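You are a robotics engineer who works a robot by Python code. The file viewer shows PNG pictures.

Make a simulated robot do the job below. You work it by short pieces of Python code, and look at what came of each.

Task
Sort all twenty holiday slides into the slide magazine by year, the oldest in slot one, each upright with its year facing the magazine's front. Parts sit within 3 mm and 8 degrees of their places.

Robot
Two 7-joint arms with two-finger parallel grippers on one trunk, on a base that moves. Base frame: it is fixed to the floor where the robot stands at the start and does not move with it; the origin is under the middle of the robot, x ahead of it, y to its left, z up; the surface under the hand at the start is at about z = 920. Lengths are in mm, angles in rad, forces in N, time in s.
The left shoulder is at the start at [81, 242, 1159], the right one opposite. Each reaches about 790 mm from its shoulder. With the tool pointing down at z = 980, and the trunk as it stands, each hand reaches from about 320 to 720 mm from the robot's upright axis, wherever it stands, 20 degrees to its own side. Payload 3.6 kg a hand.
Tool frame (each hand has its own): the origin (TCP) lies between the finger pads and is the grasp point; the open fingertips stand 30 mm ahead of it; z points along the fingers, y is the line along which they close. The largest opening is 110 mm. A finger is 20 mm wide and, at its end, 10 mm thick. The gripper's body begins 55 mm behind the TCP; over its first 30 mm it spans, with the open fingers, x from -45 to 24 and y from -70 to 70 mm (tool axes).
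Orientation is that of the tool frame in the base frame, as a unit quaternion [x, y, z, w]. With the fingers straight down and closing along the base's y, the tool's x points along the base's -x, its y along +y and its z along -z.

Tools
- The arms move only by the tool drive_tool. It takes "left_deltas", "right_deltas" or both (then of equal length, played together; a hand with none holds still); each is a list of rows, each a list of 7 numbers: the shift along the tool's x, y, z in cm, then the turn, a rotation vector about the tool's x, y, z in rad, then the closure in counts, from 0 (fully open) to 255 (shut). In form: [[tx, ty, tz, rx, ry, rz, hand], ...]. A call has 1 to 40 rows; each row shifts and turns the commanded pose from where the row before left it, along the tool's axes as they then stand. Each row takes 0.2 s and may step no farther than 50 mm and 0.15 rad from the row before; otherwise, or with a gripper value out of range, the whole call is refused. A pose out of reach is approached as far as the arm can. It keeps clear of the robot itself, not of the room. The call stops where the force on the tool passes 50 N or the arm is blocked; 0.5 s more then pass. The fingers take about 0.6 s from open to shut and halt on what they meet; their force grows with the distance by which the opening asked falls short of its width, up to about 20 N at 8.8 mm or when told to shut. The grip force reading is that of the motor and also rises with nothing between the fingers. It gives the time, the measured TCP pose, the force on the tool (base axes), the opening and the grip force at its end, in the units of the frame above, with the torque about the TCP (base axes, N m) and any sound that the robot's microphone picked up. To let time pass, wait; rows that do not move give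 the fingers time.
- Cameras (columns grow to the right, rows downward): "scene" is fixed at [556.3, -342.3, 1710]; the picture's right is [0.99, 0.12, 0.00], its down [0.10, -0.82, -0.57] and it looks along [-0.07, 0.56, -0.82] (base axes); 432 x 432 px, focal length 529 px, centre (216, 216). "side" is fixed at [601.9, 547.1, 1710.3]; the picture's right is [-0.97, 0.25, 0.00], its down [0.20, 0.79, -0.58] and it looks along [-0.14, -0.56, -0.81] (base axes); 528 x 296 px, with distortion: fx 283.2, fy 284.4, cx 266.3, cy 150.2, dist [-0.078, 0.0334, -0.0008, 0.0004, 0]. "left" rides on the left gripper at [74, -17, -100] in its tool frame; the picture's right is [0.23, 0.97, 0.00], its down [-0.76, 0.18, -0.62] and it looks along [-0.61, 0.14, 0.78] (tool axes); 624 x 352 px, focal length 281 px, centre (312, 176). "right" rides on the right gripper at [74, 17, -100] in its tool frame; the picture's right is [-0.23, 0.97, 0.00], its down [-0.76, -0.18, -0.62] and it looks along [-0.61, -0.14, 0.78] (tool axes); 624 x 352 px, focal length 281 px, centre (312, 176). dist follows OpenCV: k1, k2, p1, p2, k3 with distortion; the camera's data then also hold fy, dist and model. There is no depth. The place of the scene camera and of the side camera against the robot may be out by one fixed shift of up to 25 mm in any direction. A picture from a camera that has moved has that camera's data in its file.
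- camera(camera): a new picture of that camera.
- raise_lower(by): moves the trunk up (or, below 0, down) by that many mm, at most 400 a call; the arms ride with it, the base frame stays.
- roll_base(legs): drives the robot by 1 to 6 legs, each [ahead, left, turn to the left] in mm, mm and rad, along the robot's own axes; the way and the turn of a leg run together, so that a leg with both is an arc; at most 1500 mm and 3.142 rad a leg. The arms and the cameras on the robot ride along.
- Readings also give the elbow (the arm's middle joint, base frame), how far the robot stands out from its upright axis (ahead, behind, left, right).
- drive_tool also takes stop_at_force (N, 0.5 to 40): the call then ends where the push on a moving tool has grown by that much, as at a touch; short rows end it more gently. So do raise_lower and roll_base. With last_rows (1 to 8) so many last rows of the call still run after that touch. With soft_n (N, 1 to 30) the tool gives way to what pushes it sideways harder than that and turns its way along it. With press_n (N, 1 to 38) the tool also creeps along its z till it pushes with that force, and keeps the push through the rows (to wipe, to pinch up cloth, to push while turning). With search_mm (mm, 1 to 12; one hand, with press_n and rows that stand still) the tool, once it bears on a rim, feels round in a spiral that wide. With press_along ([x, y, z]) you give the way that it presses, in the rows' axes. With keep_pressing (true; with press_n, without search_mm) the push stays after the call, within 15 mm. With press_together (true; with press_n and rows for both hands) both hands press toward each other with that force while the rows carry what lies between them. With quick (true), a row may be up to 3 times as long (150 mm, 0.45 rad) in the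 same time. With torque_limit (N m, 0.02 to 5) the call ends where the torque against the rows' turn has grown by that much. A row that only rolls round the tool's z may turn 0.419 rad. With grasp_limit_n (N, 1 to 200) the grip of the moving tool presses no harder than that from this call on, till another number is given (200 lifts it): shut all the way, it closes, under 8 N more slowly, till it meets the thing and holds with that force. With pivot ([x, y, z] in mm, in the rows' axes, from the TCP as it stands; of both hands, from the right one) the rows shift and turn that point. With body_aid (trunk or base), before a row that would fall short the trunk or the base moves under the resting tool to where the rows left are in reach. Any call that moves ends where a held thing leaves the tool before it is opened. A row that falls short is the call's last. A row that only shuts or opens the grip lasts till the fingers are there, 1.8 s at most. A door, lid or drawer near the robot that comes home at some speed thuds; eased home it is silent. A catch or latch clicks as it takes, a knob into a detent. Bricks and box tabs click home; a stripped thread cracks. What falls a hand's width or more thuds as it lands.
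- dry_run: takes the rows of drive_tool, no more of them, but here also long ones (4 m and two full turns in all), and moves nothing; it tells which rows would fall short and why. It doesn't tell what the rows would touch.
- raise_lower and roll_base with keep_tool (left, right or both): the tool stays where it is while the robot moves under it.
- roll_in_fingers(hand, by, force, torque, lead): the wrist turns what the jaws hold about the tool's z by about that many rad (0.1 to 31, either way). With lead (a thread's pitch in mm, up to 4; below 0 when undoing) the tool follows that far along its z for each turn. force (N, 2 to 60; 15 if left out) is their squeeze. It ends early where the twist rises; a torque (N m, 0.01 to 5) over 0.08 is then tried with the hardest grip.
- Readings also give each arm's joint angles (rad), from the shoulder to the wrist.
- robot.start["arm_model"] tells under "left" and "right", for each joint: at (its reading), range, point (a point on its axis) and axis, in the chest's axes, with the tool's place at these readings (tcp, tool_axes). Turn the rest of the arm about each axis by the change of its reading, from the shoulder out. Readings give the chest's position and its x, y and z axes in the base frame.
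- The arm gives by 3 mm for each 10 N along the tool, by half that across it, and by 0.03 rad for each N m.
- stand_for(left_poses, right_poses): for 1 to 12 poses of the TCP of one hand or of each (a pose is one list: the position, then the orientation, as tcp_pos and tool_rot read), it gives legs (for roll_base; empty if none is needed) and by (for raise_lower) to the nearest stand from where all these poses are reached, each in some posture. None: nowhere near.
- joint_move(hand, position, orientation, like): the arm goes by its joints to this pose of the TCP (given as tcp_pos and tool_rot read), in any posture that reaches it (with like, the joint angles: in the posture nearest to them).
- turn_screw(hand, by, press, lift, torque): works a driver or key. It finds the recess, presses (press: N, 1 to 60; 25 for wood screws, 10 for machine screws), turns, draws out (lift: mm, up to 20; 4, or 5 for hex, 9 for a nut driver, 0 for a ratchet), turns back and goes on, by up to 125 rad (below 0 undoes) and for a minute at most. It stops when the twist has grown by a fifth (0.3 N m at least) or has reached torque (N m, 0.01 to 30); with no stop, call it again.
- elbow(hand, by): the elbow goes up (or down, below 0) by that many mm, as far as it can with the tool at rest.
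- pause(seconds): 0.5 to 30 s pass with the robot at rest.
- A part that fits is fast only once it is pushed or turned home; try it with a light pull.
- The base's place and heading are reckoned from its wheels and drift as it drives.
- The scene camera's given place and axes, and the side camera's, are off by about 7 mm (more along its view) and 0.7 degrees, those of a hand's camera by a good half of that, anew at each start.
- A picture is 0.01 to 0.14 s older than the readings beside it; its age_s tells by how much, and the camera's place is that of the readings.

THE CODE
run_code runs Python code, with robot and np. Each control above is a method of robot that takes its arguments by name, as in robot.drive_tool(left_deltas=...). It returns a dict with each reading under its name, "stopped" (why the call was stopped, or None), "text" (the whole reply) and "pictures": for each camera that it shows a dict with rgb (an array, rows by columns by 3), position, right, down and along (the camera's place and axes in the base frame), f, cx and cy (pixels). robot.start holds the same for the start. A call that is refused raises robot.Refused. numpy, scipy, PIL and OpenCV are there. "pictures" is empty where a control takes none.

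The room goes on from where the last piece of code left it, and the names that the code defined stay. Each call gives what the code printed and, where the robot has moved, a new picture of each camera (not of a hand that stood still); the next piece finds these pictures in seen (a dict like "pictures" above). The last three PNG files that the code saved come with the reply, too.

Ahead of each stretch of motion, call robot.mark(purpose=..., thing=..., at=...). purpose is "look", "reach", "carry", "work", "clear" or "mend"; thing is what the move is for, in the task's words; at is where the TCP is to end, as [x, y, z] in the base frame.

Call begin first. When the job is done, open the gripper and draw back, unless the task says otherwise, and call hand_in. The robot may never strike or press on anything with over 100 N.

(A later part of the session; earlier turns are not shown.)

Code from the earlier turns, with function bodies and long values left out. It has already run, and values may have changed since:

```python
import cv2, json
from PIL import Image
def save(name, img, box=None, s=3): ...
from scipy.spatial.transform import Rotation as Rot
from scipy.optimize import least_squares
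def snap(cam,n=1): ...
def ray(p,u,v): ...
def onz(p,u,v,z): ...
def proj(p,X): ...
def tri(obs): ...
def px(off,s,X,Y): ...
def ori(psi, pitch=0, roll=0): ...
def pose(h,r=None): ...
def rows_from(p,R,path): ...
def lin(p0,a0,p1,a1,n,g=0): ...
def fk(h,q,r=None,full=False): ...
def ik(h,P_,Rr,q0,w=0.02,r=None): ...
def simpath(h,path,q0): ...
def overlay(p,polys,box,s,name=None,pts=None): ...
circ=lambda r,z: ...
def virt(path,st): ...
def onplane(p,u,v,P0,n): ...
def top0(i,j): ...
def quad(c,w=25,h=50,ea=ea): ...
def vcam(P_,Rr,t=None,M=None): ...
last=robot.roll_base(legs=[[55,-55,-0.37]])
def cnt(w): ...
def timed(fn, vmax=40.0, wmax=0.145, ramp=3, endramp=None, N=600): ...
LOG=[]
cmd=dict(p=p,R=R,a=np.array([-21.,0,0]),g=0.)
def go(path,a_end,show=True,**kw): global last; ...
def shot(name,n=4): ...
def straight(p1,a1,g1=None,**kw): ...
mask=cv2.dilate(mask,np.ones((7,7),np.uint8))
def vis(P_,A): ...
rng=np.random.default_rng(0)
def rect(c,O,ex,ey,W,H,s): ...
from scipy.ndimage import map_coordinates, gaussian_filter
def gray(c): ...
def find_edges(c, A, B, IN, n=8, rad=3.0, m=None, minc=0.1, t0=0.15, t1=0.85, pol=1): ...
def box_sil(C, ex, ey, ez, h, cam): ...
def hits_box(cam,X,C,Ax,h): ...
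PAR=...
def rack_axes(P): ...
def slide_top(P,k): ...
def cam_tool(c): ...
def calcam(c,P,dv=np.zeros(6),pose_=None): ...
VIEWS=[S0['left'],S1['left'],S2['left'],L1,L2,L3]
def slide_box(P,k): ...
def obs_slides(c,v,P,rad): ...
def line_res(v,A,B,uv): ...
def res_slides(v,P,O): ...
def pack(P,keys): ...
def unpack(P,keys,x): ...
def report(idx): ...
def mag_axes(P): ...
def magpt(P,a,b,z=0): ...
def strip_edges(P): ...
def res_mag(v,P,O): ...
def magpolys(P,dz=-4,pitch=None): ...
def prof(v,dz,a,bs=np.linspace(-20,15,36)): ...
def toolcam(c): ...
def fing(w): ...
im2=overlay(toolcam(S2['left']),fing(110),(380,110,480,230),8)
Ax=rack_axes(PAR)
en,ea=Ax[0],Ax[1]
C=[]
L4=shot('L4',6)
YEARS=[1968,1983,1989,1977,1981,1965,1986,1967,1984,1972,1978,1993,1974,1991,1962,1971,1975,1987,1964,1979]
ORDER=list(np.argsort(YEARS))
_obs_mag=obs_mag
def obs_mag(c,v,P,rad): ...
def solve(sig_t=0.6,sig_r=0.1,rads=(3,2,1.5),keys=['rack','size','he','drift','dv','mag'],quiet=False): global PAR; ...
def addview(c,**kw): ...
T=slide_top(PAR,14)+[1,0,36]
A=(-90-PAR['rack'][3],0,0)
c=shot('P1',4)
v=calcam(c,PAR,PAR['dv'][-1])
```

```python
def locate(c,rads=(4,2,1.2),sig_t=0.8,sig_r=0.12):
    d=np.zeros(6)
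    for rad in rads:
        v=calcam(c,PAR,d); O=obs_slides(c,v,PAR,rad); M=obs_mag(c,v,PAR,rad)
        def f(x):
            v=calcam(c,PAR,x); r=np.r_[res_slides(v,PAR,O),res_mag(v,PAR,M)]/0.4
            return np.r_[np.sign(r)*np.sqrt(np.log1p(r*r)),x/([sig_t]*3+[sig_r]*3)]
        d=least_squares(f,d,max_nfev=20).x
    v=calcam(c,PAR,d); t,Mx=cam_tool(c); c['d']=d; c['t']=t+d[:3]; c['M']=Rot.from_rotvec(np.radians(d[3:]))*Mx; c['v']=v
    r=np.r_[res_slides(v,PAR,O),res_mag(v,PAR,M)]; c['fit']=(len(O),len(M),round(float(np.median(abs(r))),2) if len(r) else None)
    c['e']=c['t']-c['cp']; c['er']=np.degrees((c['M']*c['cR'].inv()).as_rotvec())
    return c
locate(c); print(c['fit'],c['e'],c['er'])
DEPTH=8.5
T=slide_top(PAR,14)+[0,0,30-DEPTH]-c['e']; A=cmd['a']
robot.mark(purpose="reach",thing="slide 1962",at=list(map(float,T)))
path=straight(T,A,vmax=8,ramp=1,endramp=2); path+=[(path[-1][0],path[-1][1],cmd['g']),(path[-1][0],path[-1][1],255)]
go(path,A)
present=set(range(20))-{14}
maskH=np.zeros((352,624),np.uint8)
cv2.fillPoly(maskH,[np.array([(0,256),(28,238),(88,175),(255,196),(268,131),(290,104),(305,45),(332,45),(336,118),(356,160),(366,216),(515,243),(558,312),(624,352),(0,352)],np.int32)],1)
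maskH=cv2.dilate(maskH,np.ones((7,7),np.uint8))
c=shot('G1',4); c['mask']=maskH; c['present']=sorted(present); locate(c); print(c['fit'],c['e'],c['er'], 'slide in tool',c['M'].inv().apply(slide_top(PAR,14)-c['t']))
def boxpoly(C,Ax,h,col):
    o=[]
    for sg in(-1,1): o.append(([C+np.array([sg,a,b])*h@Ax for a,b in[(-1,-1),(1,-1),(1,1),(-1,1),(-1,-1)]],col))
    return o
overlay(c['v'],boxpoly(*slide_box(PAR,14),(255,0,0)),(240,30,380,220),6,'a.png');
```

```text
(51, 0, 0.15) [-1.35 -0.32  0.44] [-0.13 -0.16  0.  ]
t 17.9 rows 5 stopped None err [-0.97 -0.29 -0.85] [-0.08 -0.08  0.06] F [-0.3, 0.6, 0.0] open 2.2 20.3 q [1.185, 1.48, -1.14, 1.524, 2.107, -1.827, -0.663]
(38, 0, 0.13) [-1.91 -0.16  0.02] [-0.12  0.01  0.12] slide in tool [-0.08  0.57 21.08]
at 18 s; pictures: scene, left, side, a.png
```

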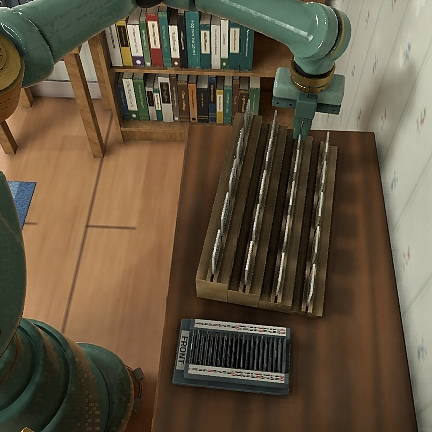

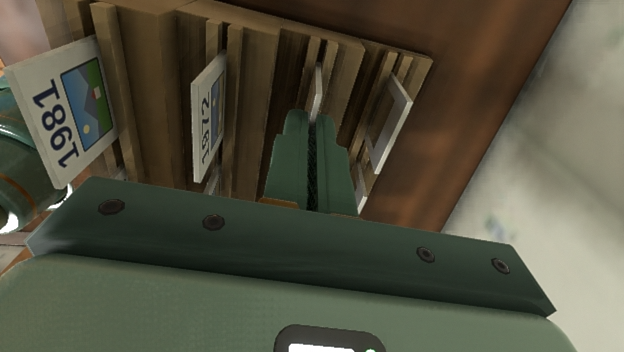

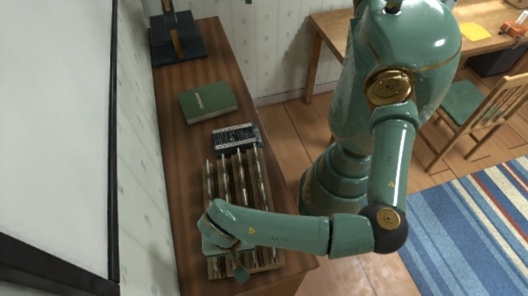

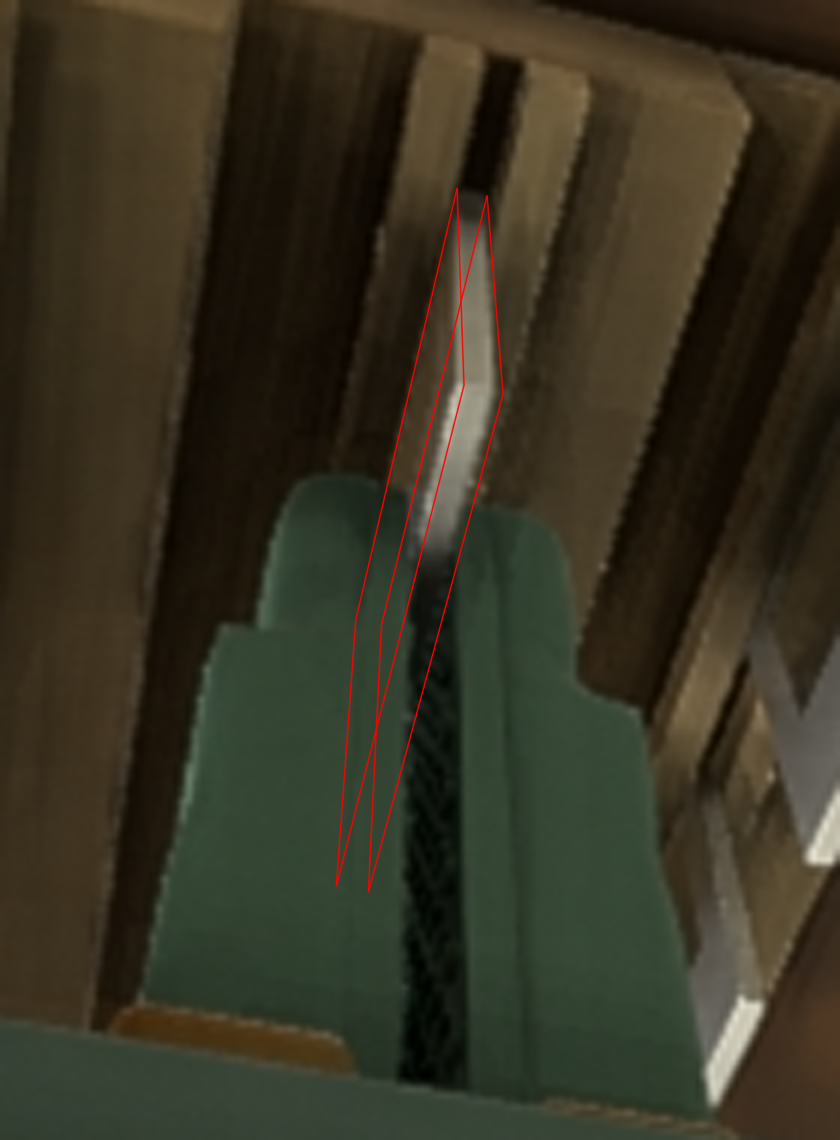

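```python
placed={}
def slot_pt(s): 
    q=magpt(PAR,(s-10.5)*6.8,0); q[2]=0; return q
def obstacles(skip=()):
    Ax=rack_axes(PAR); o=[slide_top(PAR,k)+Ax[1]*a for k in present if k not in skip for a in(-25,-12,0,12,25)]
    return np.array(o).reshape(-1,3)
def sstep(t,a,b):
    u=np.clip((np.asarray(t,float)-a)/(b-a),0,1); return u*u*(3-2*u)
def trap(t,a,b,r):
    tt=np.linspace(a,b,400); v=np.minimum(1,np.minimum((tt-a)/r,(b-tt)/r)); c=np.r_[0,np.cumsum((v[1:]+v[:-1])/2)]
    return np.interp(t,tt,c/c[-1])
def wall_gap(path):
    g=[]
    for a,Q,_ in path:
        c=a+Q.apply([88,-20,-118]); g.append(784-0.08*(c[1]-144)-c[0]-35)
    return min(g)
def plan(p0,a0,p1,a1,g,tip,obs,zmin,N,rot,xy,up,down_len,late=np.zeros(3),late_t=None,rad=42,marg=12,gend=None):
    p0,p1=np.array(p0,float),np.array(p1,float); tt=np.linspace(0,N,N*4+1)
    H=p0[:2]+sstep(tt,*xy)[:,None]*(p1[:2]+late[:2]-p0[:2])
    if late_t: H=H-sstep(tt,*late_t)[:,None]*late[:2]
    req=np.full(len(tt),-1e9)
    if len(obs):
        D=np.linalg.norm(H[:,None]-obs[None,:,:2],axis=2); req=np.where(D<rad,obs[None,:,2],-1e9).max(1)+marg+tip
    zlow=zmin+tip; zc=max(req.max(),zlow,p0[2]+22)
    best=None
    for tu in (up+6,up+4,up+2,up):
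      for td in np.arange(max(tu,8),N-3.9,1.):
        z=p0[2]+(min(zc,p0[2]+45)-p0[2])*sstep(tt,0,up)+max(0,zc-p0[2]-45)*sstep(tt,0,tu)
        z=z-(zc-zlow)*sstep(tt,td,N-down_len+1.5)-(zlow-p1[2])*sstep(tt,N-down_len,N)
        if (z>=req-2).all(): best=z;break
      if best is not None: break
    if best is None: raise RuntimeError('no path')
    ang=np.array(a0,float)+trap(tt,*rot,1.6)[:,None]*(np.array(a1,float)-a0)
    return [(np.r_[H[i],best[i]],ori(*ang[i]),g) for i in range(4,len(tt),4)]
def check(path):
    r=np.array(rows_from(cmd['p'],cmd['R'],path)); 
    return len(r),np.linalg.norm(r[:,:3],axis=1).max()*10,np.linalg.norm(r[:,3:6],axis=1).max(),wall_gap(path),robot.dry_run(left_deltas=r.tolist())['text']
PSI_M=lambda:-270+PAR['mag'][3]
TIP=71.1
T=slot_pt(1)+[1.0,0,957+TIP]; A=(PSI_M(),0,0)
path=plan(cmd['p'],cmd['a'],T,A,255,TIP,obstacles(),994,28,(2,24.6),(3.5,23.5),5,4.5,rad=40)
print(check(path))
for a,Q,g in path: print(a,round(a[2]-TIP))
```

```text
(28, np.float64(31.802599484755994), np.float64(0.145315322427515), np.float64(76.05993542730619), 'every row is in reach')
[ 623.17  322.59 1021.86] 951
[ 623.17  322.59 1036.4 ] 965
[ 623.17  322.59 1054.78] 984
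[ 622.92  321.85 1072.19] 1001
[ 620.99  316.15 1083.84] 1013
[ 617.32  305.32 1091.04] 1020
[ 612.12  289.97 1098.01] 1027
[ 605.59  270.7  1104.26] 1033
[ 597.94  248.12 1109.32] 1038
[ 589.37  222.82 1112.7 ] 1042
[ 580.09  195.41 1113.93] 1043
[ 570.29  166.5  1113.93] 1043
[ 560.19  136.68 1113.93] 1043
[ 549.98  106.56 1113.93] 1043
[ 539.88   76.74 1113.93] 1043
[ 530.08   47.82 1113.93] 1043
[ 520.8    20.41 1113.93] 1043
[ 512.23   -4.88 1113.93] 1043
[ 504.58  -27.47 1111.23] 1040
[ 498.05  -46.74 1104.25] 1033
[ 492.85  -62.08 1094.71] 1024
[ 489.18  -72.91 1084.32] 1013
[ 487.25  -78.61 1074.78] 1004
[ 487.    -79.36 1066.54] 995
[ 487.    -79.36 1055.51] 984
[ 487.    -79.36 1043.53] 972
[ 487.    -79.36 1032.77] 962
[ 487.    -79.36 1028.1 ] 957
at 18 s; pictures: scene, side
```

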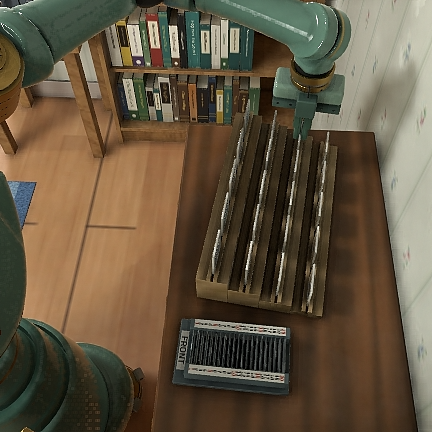

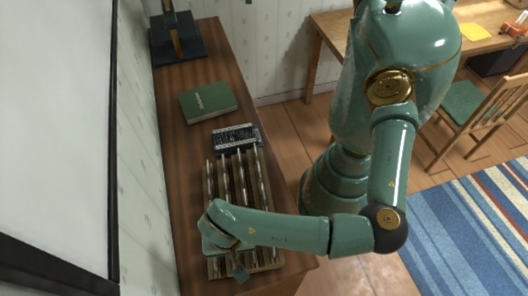

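```python
robot.mark(purpose="carry",thing="slide 1962",at=list(map(float,T)))
go(path,A)
c=shot('H1',4); c['mask']=maskH; c['present']=sorted(present); locate(c); print(c['fit'],c['e'],c['er'])
def held_box(c,x=0.,z=21.1,y=0.):
    M=c['M'].as_matrix(); return c['t']+M@np.array([x,y,z+25]),np.array([M[:,1],M[:,0],M[:,2]]),np.array([1.5,25,25])
def crests(P): return [([magpt(P,(k-10)*6.8,-26,-3.7),magpt(P,(k-10)*6.8,26,-3.7)],(0,255,0)) for k in range(21)]
overlay(c['v'],[([e[0],e[1]],(255,0,0)) for e in strip_edges(PAR)],(100,0,480,230),4,'a.png')
overlay(c['v'],boxpoly(*held_box(c),(255,0,0))+crests(PAR),(250,30,380,150),9,'b.png');
```

```text
t 24.0 rows 28 stopped None err [-2.2  -0.84  2.1 ] [ 0.   -0.16 -0.23] F [-0.7, -0.6, 0.4] open 2.1 19.6 q [1.25, 0.614, -1.124, 2.007, 2.236, -2.405, -2.142]
(7, 64, 0.14) [-1.92 -0.16 -0.21] [ 0.08 -0.32 -0.31]
at 24 s; pictures: scene, left, side, a.png, b.png
```

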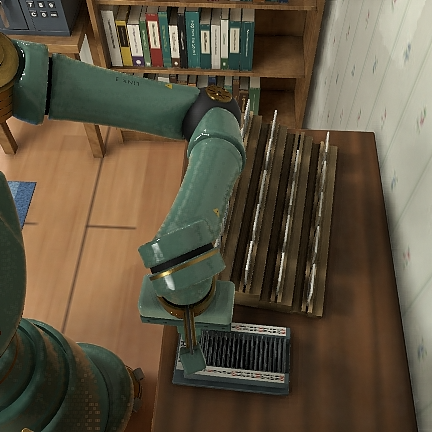

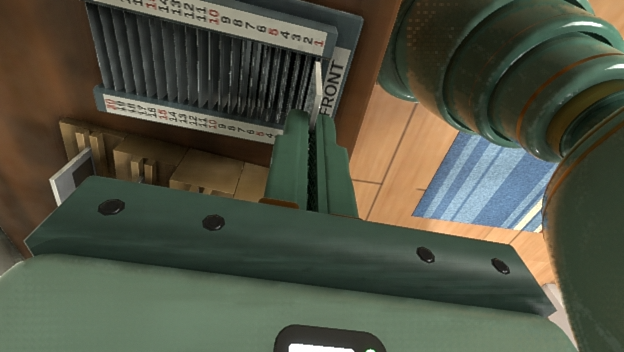

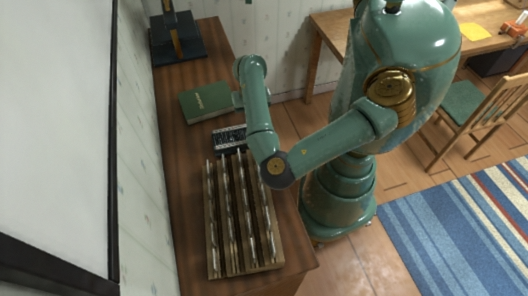

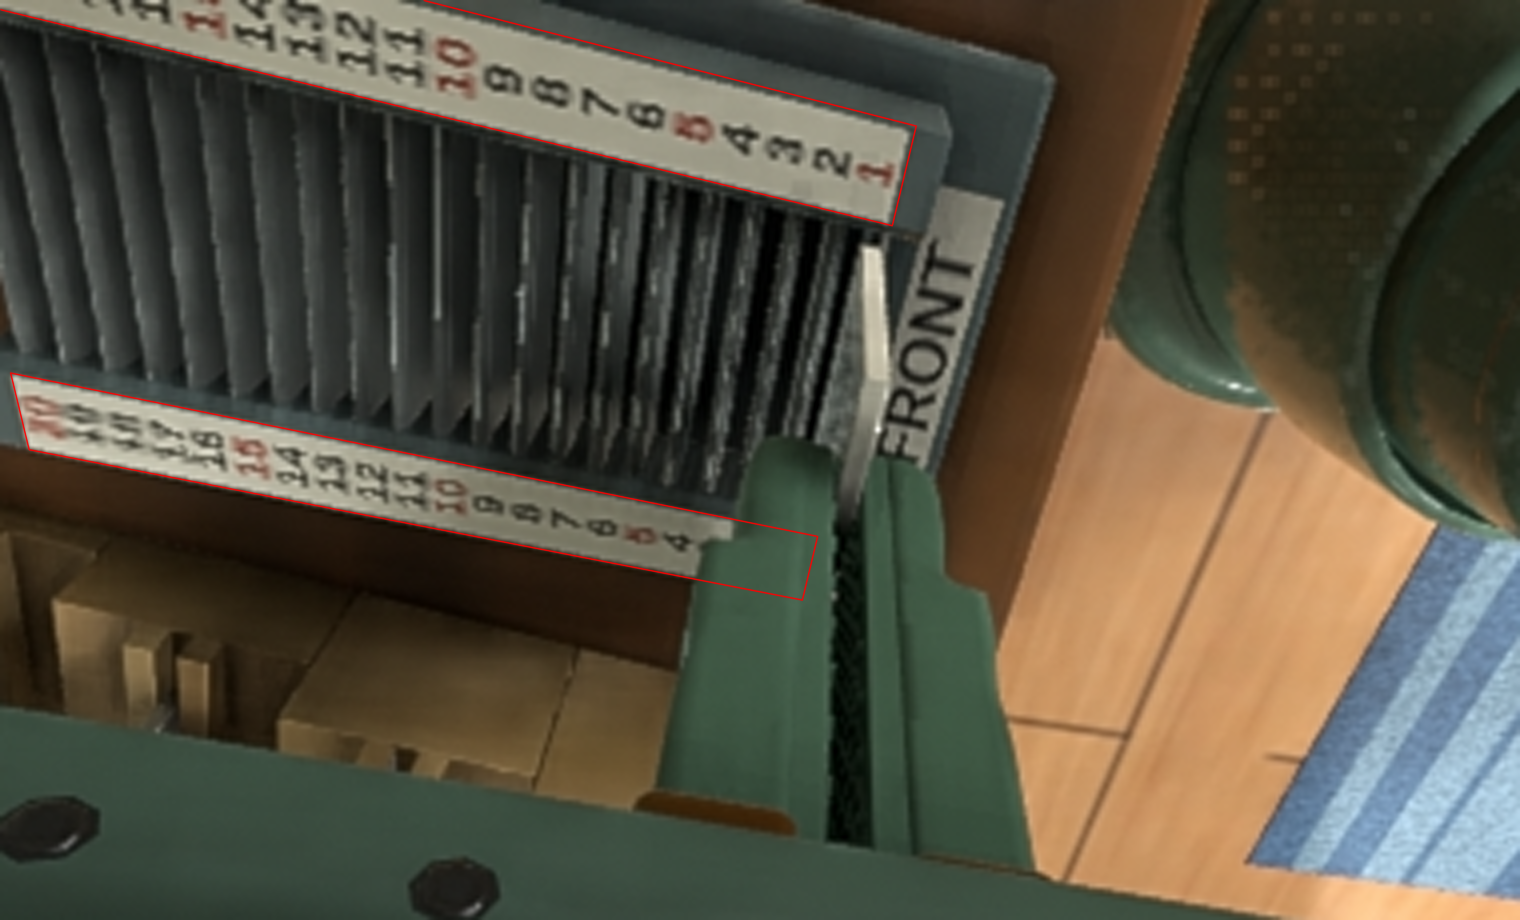

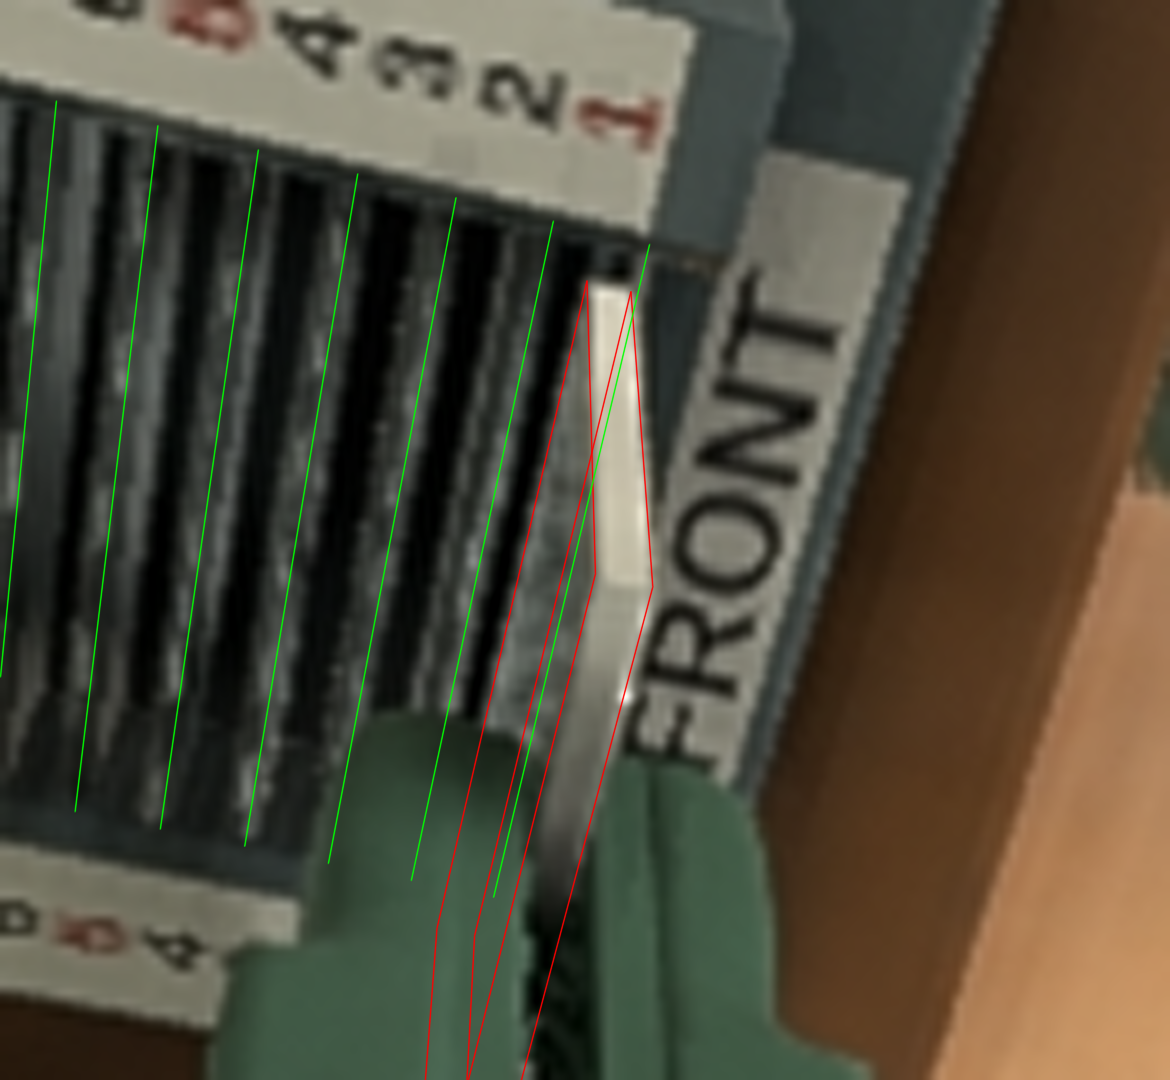

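```python
addview(c); PAR['dv'][-1]=c['d']; solve(rads=(1.5,1.2),quiet=True); report([3,4,5,6,7,8])
g1=[x for x in LOG if x['name']=='G1'][0]; locate(g1); inh=g1['M'].inv().apply(slide_top(PAR,14)-g1['t']); print('in hand',inh)
locate(c)
def bottom_err(c,s,x,z):
    b=c['t']+c['M'].apply([x,0,z+50]); e=mag_axes(PAR)@(b-slot_pt(s)); return e
e=bottom_err(c,1,inh[0],inh[2]); print('bottom vs slot',e,c['er'])
corr=-(e[:2]@mag_axes(PAR)[:2]); 
p0=cmd['p'].copy(); path=[]
for f_,zb in [(0.7,954),(1,950),(1,945),(1,940),(1,936),(1,933),(1,931.5),(1,930.3),(1,929.3)]:
    path.append((p0+corr*f_+[0,0,zb-e[2]],cmd['R'],255))
robot.mark(purpose="carry",thing="slide 1962",at=list(map(float,path[-1][0])))
go(path,cmd['a'],stop_at_force=3)
print(last['text'][:400])
c=shot('I1',4); c['mask']=maskH; c['present']=sorted(present); locate(c); print(c['fit'],c['e'],c['er'],bottom_err(c,1,inh[0],inh[2]))
overlay(c['v'],boxpoly(*held_box(c,inh[0],inh[2]),(255,0,0))+crests(PAR),(250,30,380,150),9,'b.png');
```

```text
cost 157.7346028317295 [('S0', 187, 0.1, 27, 0.05), ('S1', 191, 0.11, 55, 0.08), ('S2', 102, 0.09, 48, 0.1), ('L1', 89, 0.1, 84, 0.08), ('L2', 149, 0.1, 24, 0.19), ('L3', 159, 0.12, 70, 0.07), ('L4', 115, 0.11, 54, 0.26), ('P1', 51, 0.16, 0, None), ('H1', 7, 0.05, 72, 0.18)]
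rack [ 502.89   49.7  1031.13    3.94   70.01   49.99   17.98]
size [ 3.08 50.05]
he [-0.94  2.73 -3.11  0.37  0.02 -0.05]
drift [-1.24  0.2   0.18]
mag [550.87 -78.13 952.29   1.13  68.04  27.65  41.49]
L1 fit-cmd [ 0.14  0.42 -0.82] [-0.01  0.15 -0.11] | camread-cmd [-0.15  1.47 -0.48] | tcp-cmd [-1.6  0.6 -0.2]
L2 fit-cmd [-0.46  0.63 -0.95] [ 0.04 -0.02  0.09] | camread-cmd [-0.6  -0.24 -0.4 ] | tcp-cmd [-2.   1.  -0.5]
L3 fit-cmd [-0.95  0.09 -0.15] [-0.18  0.21  0.13] | camread-cmd [-0.45 -0.17 -1.27] | tcp-cmd [-1.  -0.8 -1.3]
L4 fit-cmd [-2.05  0.36  0.06] [-0.2   0.31  0.02] | camread-cmd [-2.04  0.17  0.77] | tcp-cmd [-1.   1.9  0.1]
P1 fit-cmd [-1.4  -0.38  0.44] [-0.12 -0.17  0.03] | camread-cmd [-1.71 -0.3  -0.41] | tcp-cmd [-1.1  -0.69 -0.01]
H1 fit-cmd [-1.8  -0.53  0.38] [ 0.05 -0.31 -0.27] | camread-cmd [-1.66 -0.5   0.53] | tcp-cmd [-2.2  -0.84  2.1 ]
in hand [-0.07  0.63 20.82]
bottom vs slot [ -0.76  -0.4  957.75] [ 0.05 -0.32 -0.26]
t 26.0 rows 9 stopped None err [-0.95 -0.46  1.45] [ 0.   -0.16 -0.23] F [-0.2, -0.2, 0.0] open 2.1 20.1 q [1.155, 0.606, -1.101, 1.991, 2.129, -2.384, -2.197]
t: 26.0
left_tcp_pos: [486.8, -79.4, 1001.1]
left_tool_rot: [0.713, -0.702, 0.001, -0.001]
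left_force: [-0.2, -0.2, 0.0]
left_ft_torque: [-0.01, 0.06, 0.03]
left_opening: 2.1
left_grip_force: 20.1
left_joint angles: [1.155, 0.606, -1.101, 1.991, 2.129, -2.384, -2.197]
left_elbow: [465.0, 201.0, 1114.5]
right_tcp_pos: [415.5, -358.6, 1315.5]
right_tool_rot: [0.183, 0.983, 0.0, -0.001]
right_force: 
(7, 64, 0.12) [-1.   -0.16  0.53] [ 0.08 -0.35 -0.29] [  0.91   0.45 929.36]
at 26 s; pictures: scene, left, side, b.png
```

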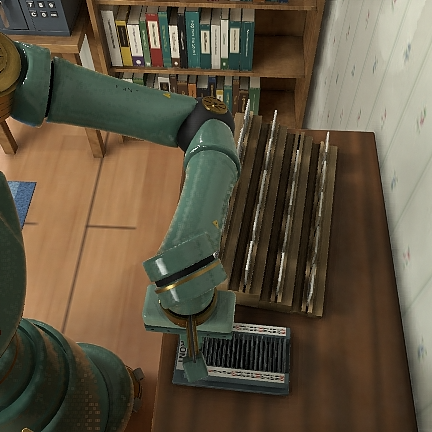

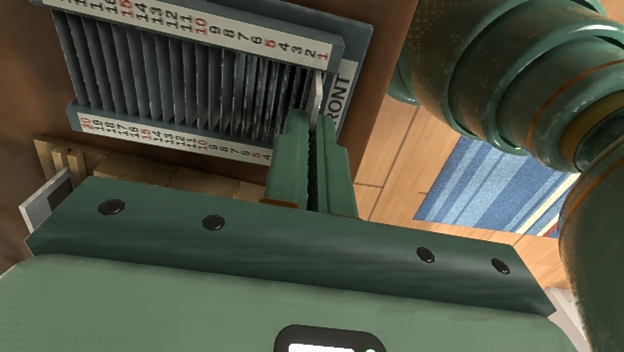

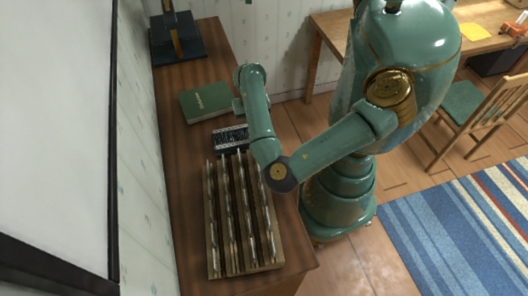

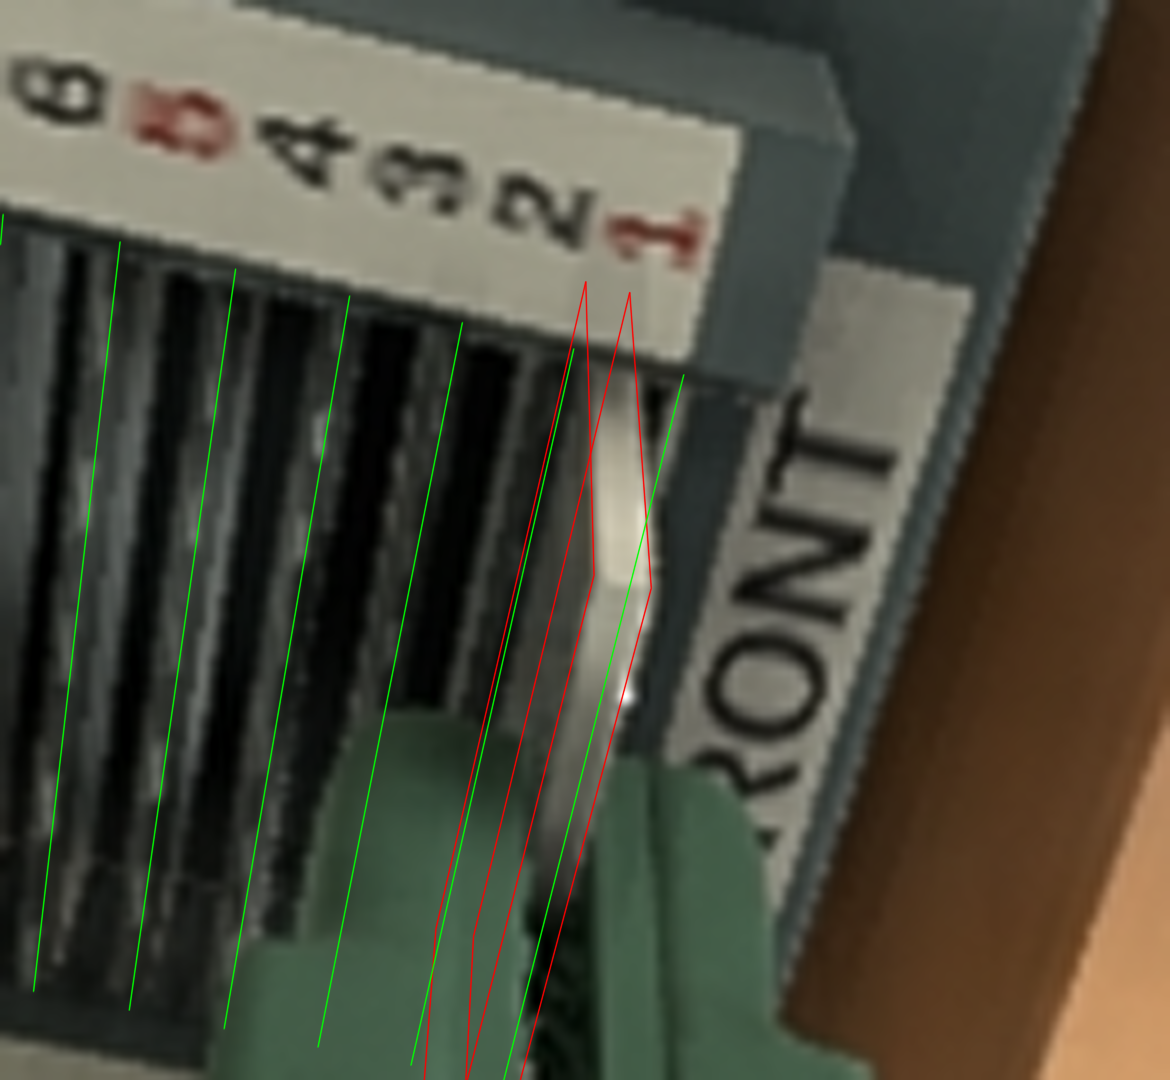

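```python
p0=cmd['p'].copy(); GO=cnt(18)
path=[(p0,cmd['R'],GO),(p0+[0,0,6],cmd['R'],GO),(p0+[0,0,18],cmd['R'],GO),(p0+[0,0,24],cmd['R'],GO)]
robot.mark(purpose="clear",thing="slide 1962",at=list(map(float,path[-1][0])))
go(path,cmd['a'])
placed[1]=1962
c=shot('R1',4); c['mask']=mask; c['present']=sorted(present); locate(c); print(c['fit'],c['e'],c['er'])
FLOOR=929.
def slot_box(s,dx=0,dy=0,dz=0): 
    Ax=mag_axes(PAR); return slot_pt(s)+Ax[0]*dx+Ax[1]*dy+[0,0,FLOOR+25+dz],Ax,np.array([1.5,25,25])
overlay(c['v'],boxpoly(*slot_box(1),(255,0,0)),(250,40,380,190),8,'b.png');
```

```text
t 27.4 rows 4 stopped None err [-1.75 -1.26 -0.25] [ 0.   -0.16 -0.23] F [0.0, -1.1, -0.3] open 18.2 0.0 q [1.227, 0.611, -1.108, 2.002, 2.225, -2.417, -2.145]
(7, 79, 0.2) [-1.24 -0.56 -0.35] [ 0.03 -0.27 -0.32]
at 27 s; pictures: scene, left, side, b.png
```

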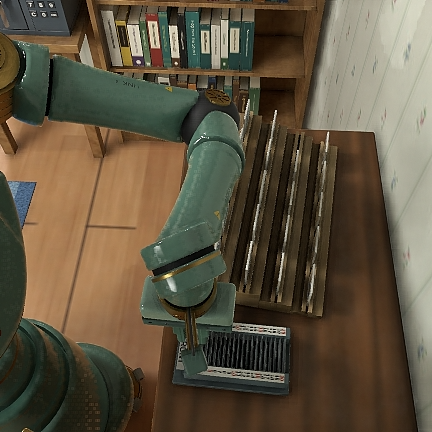

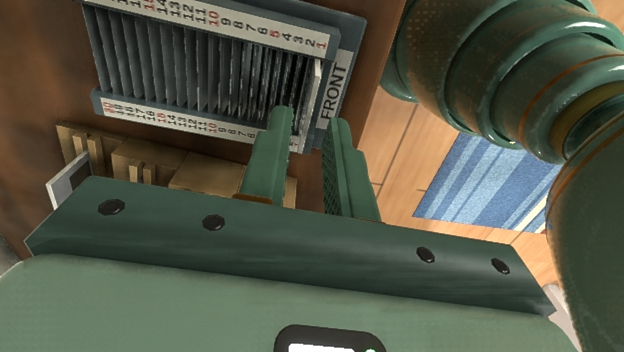

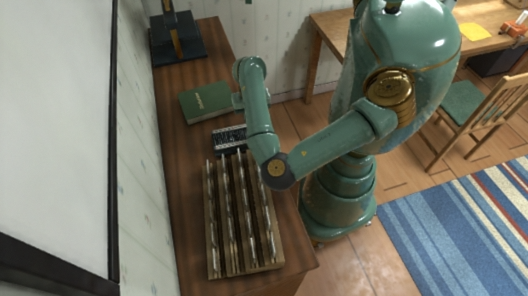

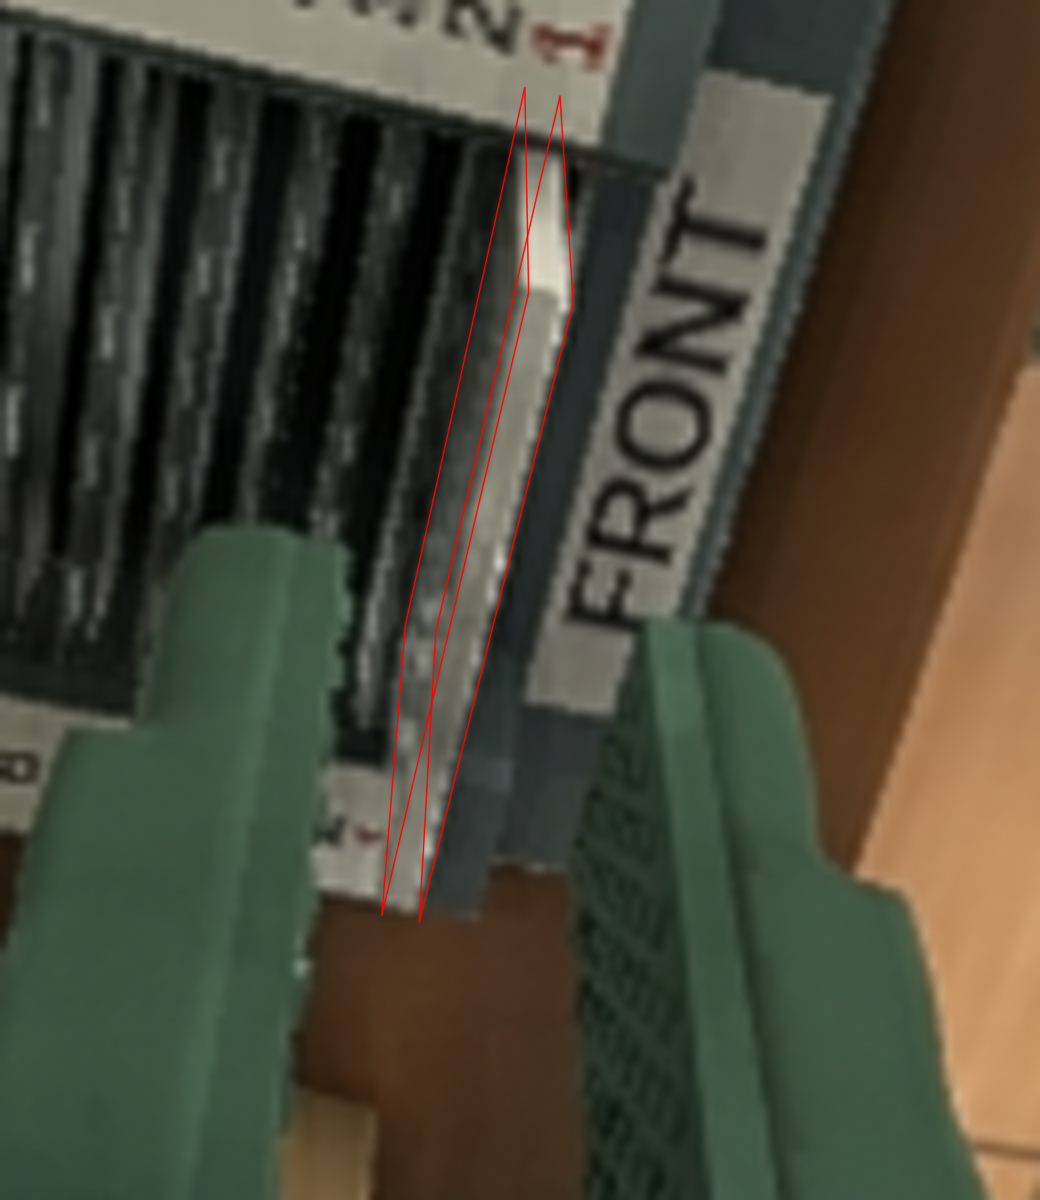

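```python
BIAS=np.array([-1.4,-0.3,0.2]); STATE={}
def mag_obs(): 
    return np.array([slot_pt(s)+mag_axes(PAR)[1]*b+[0,0,979] for s in placed for b in(-25,0,25)]).reshape(-1,3)
def pick(s):
    k=int(ORDER[s-1]); top=slide_top(PAR,k); A=(-90-PAR['rack'][3],0,0)
    T=top+[0,0,30-DEPTH]-BIAS
    p0=cmd['p'].copy()
    path=plan(p0,cmd['a'],T,A,GO,30,obstacles(skip=(k,)),top[2]+14,27,(0.5,23.1),(0.5,22.5),4,4.,rad=40,marg=14)
    assert min(a[2] for a,_,_ in path[:23])-30>top[2]+8 or True
    for a,_,_ in path[:22]:
        assert np.hypot(*(a-top)[:2])>55 or a[2]-30>top[2]+9, 'low near target'
    path+=[(path[-1][0],path[-1][1],GO),(path[-1][0],path[-1][1],255)]
    ck=check(path); assert ck[4]=='every row is in reach' and ck[3]>15,ck
    robot.mark(purpose="reach",thing="slide %d"%YEARS[k],at=list(map(float,T)))
    go(path,A,show=False); assert not last['stopped']
    present.discard(k)
    c=shot('G%d'%s,3); c['mask']=maskH; c['present']=sorted(present); locate(c)
    inh=c['M'].inv().apply(top-c['t']); STATE[s]=dict(k=k,inh=inh,G=c)
    print('pick',s,YEARS[k],'t',last['t'],'fit',c['fit'],'e',c['e'],c['er'],'inhand',inh,'open',last['left_opening'],last['left_grip_force'],'F',last['left_force'],'wall',round(ck[3]))
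    assert 1.0<last['left_opening']<4,'grip'
    return c
c=pick(2)
overlay(c['v'],boxpoly(*slide_box(PAR,STATE[2]['k']),(255,0,0)),(240,30,380,220),6,'a.png');
```

```text
pick 2 1964 t 33.6 fit (35, 0, 0.15) e [-1.58 -0.53  0.51] [-0.36  0.03  0.31] inhand [ 0.38  0.17 21.81] open 2.4 20.5 F [0.2, -0.4, 0.3] wall 47
at 34 s; pictures: scene, left, side, a.png
```

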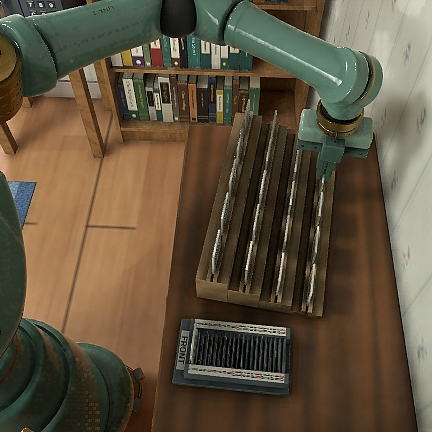

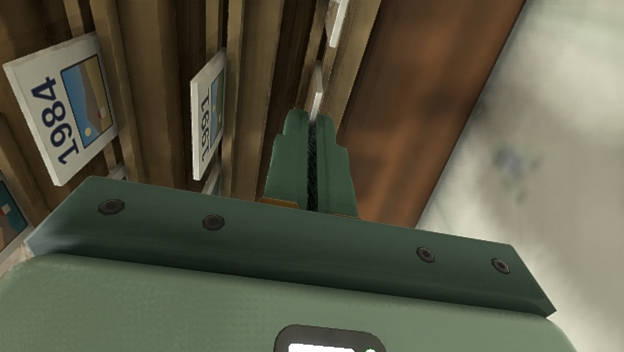

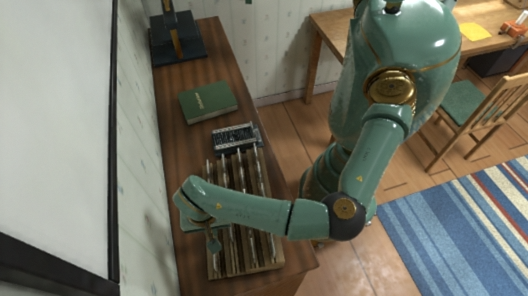

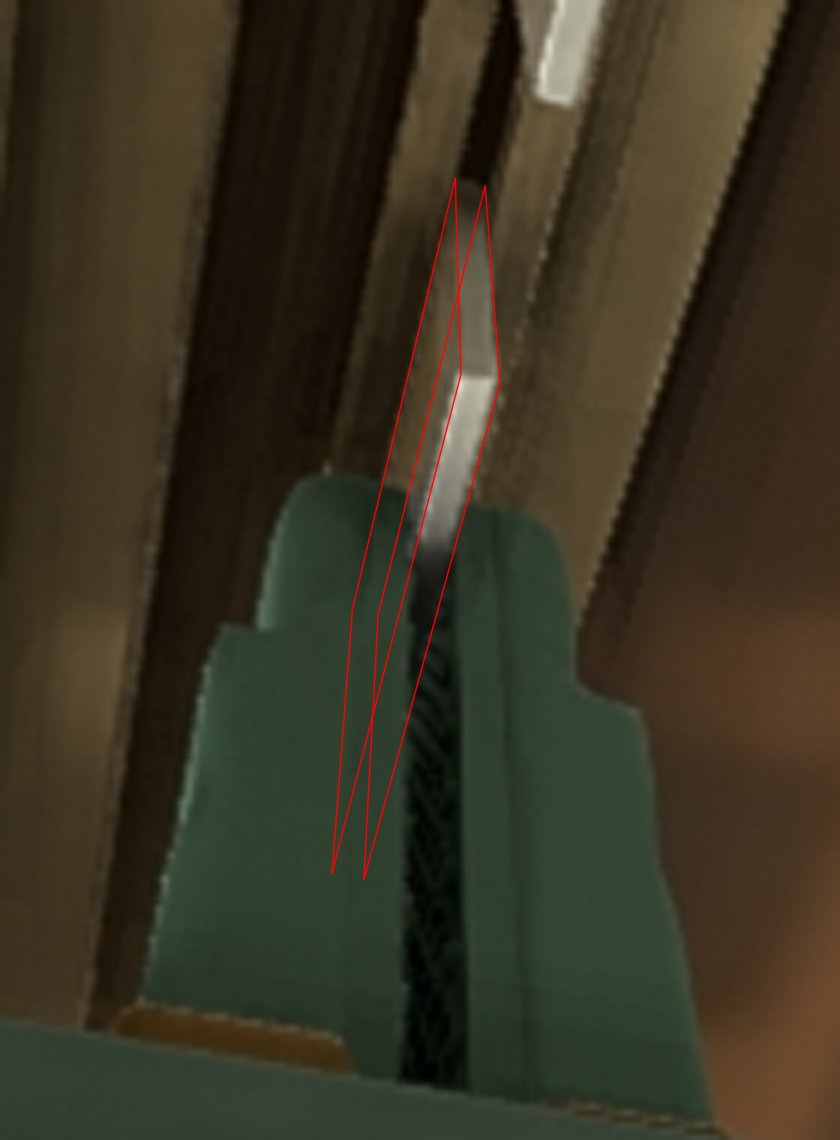

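```python
def held_meas(c,xb,z):
    # measured offsets (px) of the held slide's near edge face from the predicted one
    M=c['M'].as_matrix(); W=lambda x,y,zz:c['t']+M@np.array([x,y,zz]); v=c['v']; x=xb+25; out=[]
    for A_,B_,IN in [(W(x,1.5,z+30),W(x,1.5,z+50),W(x,0,z+40)),(W(x,-1.5,z+30),W(x,-1.5,z+50),W(x,0,z+40))]:
        f_=find_edges(v,A_,B_,IN,n=6,rad=2.,minc=0.08)
        if f_:
            X=np.array([onplane(v,*uv,W(x,0,0),M[:,0]) for _,uv in f_]); out.append(np.median((X-c['t'])@M[:,1]))
        else: out.append(np.nan)
    # bottom corner along the edge face
    zz=np.arange(z+40,z+60,0.1); uv=proj(v,np.array([W(x,np.nanmean(out) if np.isfinite(out).all() else 0,q) for q in zz])); g=map_coordinates(v['g'],[uv[:,1]-.5,uv[:,0]-.5],order=1)
    d=g[:-20]-g[20:]; zb=zz[10:-10][d.argmax()]
    return np.array(out),zb-(z+50)
def view_mag(name,held):
    c=shot(name,3); c['mask']=maskH if held else mask; c['present']=sorted(present); c['occ']=[slot_box(q) for q in placed]; return locate(c)
HB=np.array([-1.3,-0.3,0.3])
def carry(s):
    st=STATE[s]; G=st['G']; top=slide_top(PAR,st['k'])
    xb=G['M'].inv().apply(top-[0,0,50]-G['t'])[0]; z=st['inh'][2]; st['xb']=xb
    A=(PSI_M(),0,0); Ax=mag_axes(PAR)
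    T=slot_pt(s)+Ax[1]*xb+[0,0,956+z+50]-HB
    path=plan(cmd['p'],cmd['a'],T,A,255,z+50,obstacles(),993,28,(2,24.6),(3.5,23.),5,4.5,rad=40,late=Ax[0]*5,late_t=(23.5,28))
    ck=check(path); assert ck[4]=='every row is in reach' and ck[3]>15,ck
    robot.mark(purpose="carry",thing="slide %d"%YEARS[st['k']],at=list(map(float,T)))
    go(path,A,show=False); assert not last['stopped']
    c=view_mag('H%d'%s,True); st['H']=c
    e=bottom_err(c,s,xb,z); ys,dzb=held_meas(c,xb,z); st['e']=e
    print(' hover',s,'fit',c['fit'],'e',c['e'],c['er'],'bottom',e,'edge y',ys,'corner',round(dzb,2),'open',last['left_opening'],'F',last['left_force'],'q7',last['left_joint angles'][6],'wall',round(ck[3]))
    return c,ys,dzb
def show_mag(c,s,name=None,held=True,sc=6):
    pol=[]
    for q in placed: 
        C_,Ax,h=slot_box(q); pol.append(([C_+np.array([a,b,1])*h@Ax for a,b in[(-1,-1),(1,-1),(1,1),(-1,1),(-1,-1)]],(0,255,255)))
    if held: pol+=boxpoly(*held_box(c,STATE[s]['xb'],STATE[s]['inh'][2]),(255,0,0))+crests(PAR)[s-1:s+1]
    return overlay(c['v'],pol,(260,30,400,170),sc,name)
c,ys,dzb=carry(2); show_mag(c,2,'a.png',sc=8);
```

```text
hover 2 fit (6, 72, 0.19) e [-2.2   0.39  0.57] [-0.26 -0.11 -0.3 ] bottom [ -0.75   0.37 956.28] edge y [ 1.84 -1.61] corner 0.2 open 2.4 F [-0.1, -0.3, 0.1] q7 -2.183 wall 42
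at 40 s; pictures: scene, left, side, a.png
```

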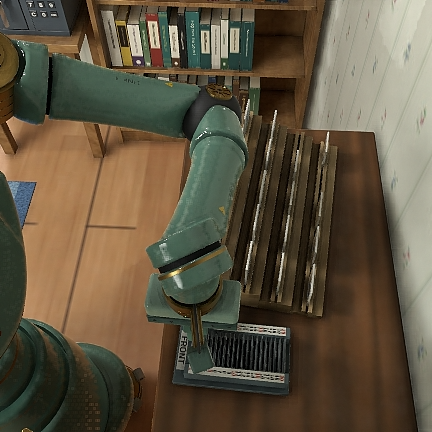

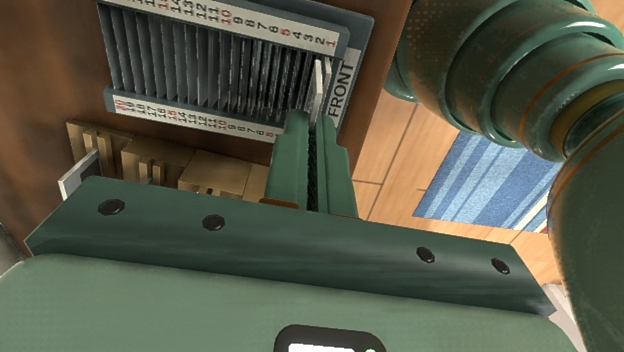

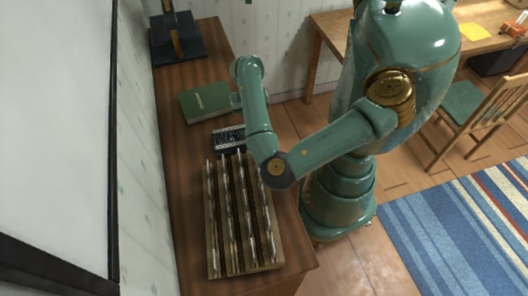

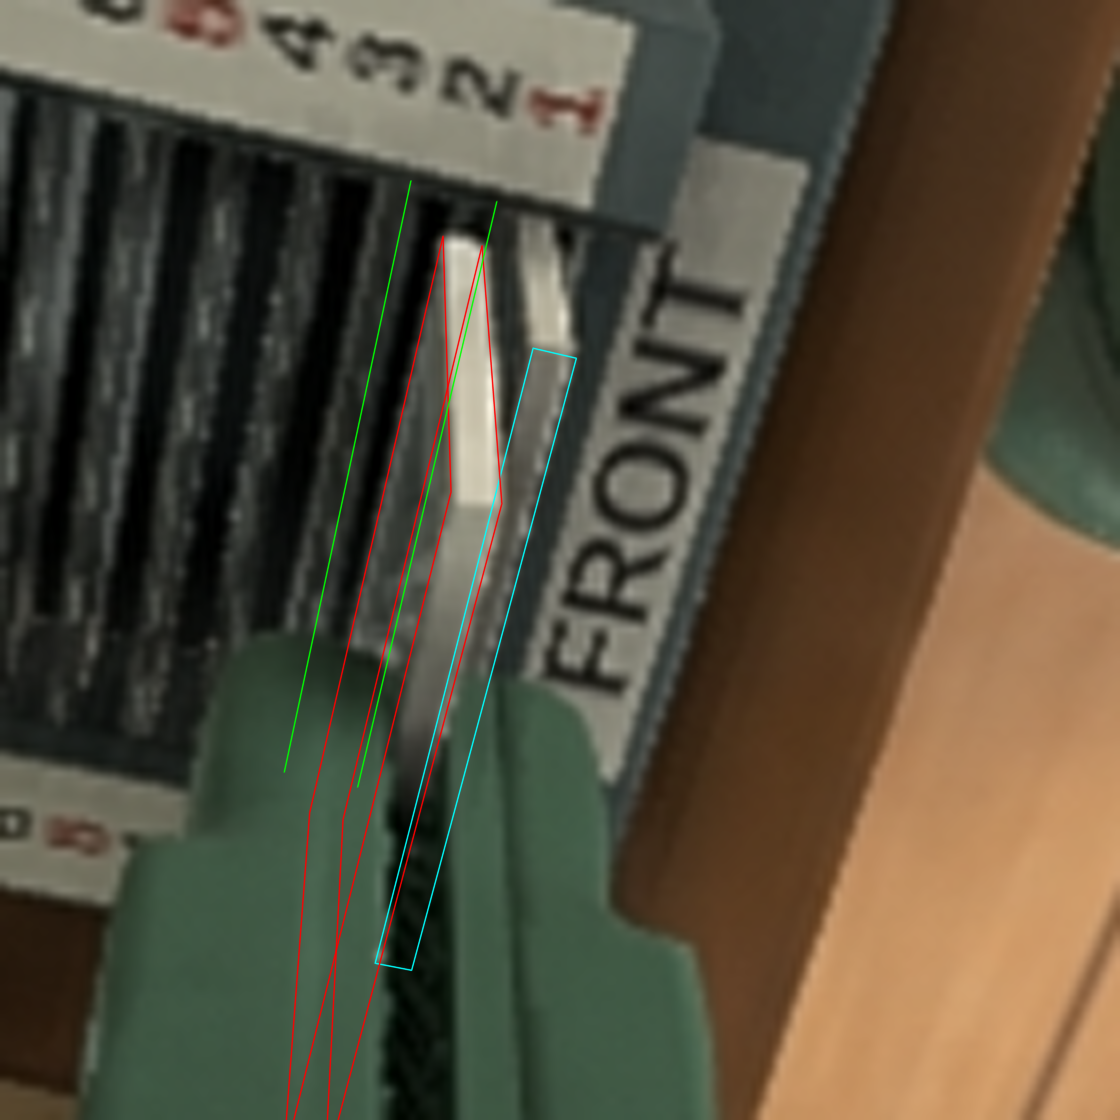

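```python
TIPZ=981.3
def insert(s,gain=0.6):
    st=STATE[s]; c=st['H']; e=st['e']; corr=-gain*(e[:2]@mag_axes(PAR)[:2]); p0=cmd['p'].copy()
    dz=(TIPZ+30)-c['t'][2]
    path=[(p0+corr*f_+[0,0,dz*u],cmd['R'],255) for f_,u in[(0.7,0.2),(1,0.5),(1,0.8),(1,1)]]
    robot.mark(purpose="carry",thing="slide %d"%YEARS[st['k']],at=list(map(float,path[-1][0])))
    go(path,cmd['a'],show=False,stop_at_force=4)
    c=view_mag('I%d'%s,True); st['I']=c; e=bottom_err(c,s,st['xb'],st['inh'][2])
    print(' in   ',s,'fit',c['fit'],'e',c['e'],'bottom',e,'F',last['left_force'],'open',last['left_opening'])
    assert not last['stopped'] and np.linalg.norm(last['left_force'])<3 and abs(e[0])<1.8 and abs(e[1])<1.8,'insert'
    return c
def release(s,lift=12):
    st=STATE[s]; p0=cmd['p'].copy()
    path=[(p0,cmd['R'],GO),(p0+[0,0,lift*0.4],cmd['R'],GO),(p0+[0,0,lift],cmd['R'],GO)]
    robot.mark(purpose="clear",thing="slide %d"%YEARS[st['k']],at=list(map(float,path[-1][0])))
    go(path,cmd['a'],show=False); assert not last['stopped']
    placed[s]=YEARS[st['k']]
    c=view_mag('R%d'%s,False); st['R']=c
    return c
c=insert(2); im1=show_mag(c,2)
c=release(2); im2=show_mag(c,2,held=False)
Image.fromarray(np.hstack([im1,im2])).save('a.png')
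```

```text
t 40.9 rows 4 stopped stopped in row 4 (left hand): the force on the tool changed by as much as was asked; the commanded pose now lies on the row's line, as far along as the tool got err [-2.72 -0.    9.77] [-0.32 -0.   -0.24] F [0.2, 0.7, 0.6] open 2.4 19.9 q [1.229, 0.62, -1.121, 1.981, 2.19, -2.375, -2.199]
 in    2 fit (6, 77, 0.31) e [-2.   -0.23  8.53] bottom [ -0.22  -0.47 947.44] F [0.2, 0.7, 0.6] open 2.4
Traceback (most recent call last):
  File "code32", line 21, in <module>
    c=insert(2); im1=show_mag(c,2)
  File "code32", line 11, in insert
    assert not last['stopped'] and np.linalg.norm(last['left_force'])<3 and abs(e[0])<1.8 and abs(e[1])<1.8,'insert'
           ^^^^^^^^^^^^^^^^^^^^^^^^^^^^^^^^^^^^^^^^^^^^^^^^^^^^^^^^^^^^^^^^^^^^^^^^^^^^^^^^^^^^^^^^^^^^^^^^
AssertionError: insert
at 41 s; pictures: scene, left, side
```

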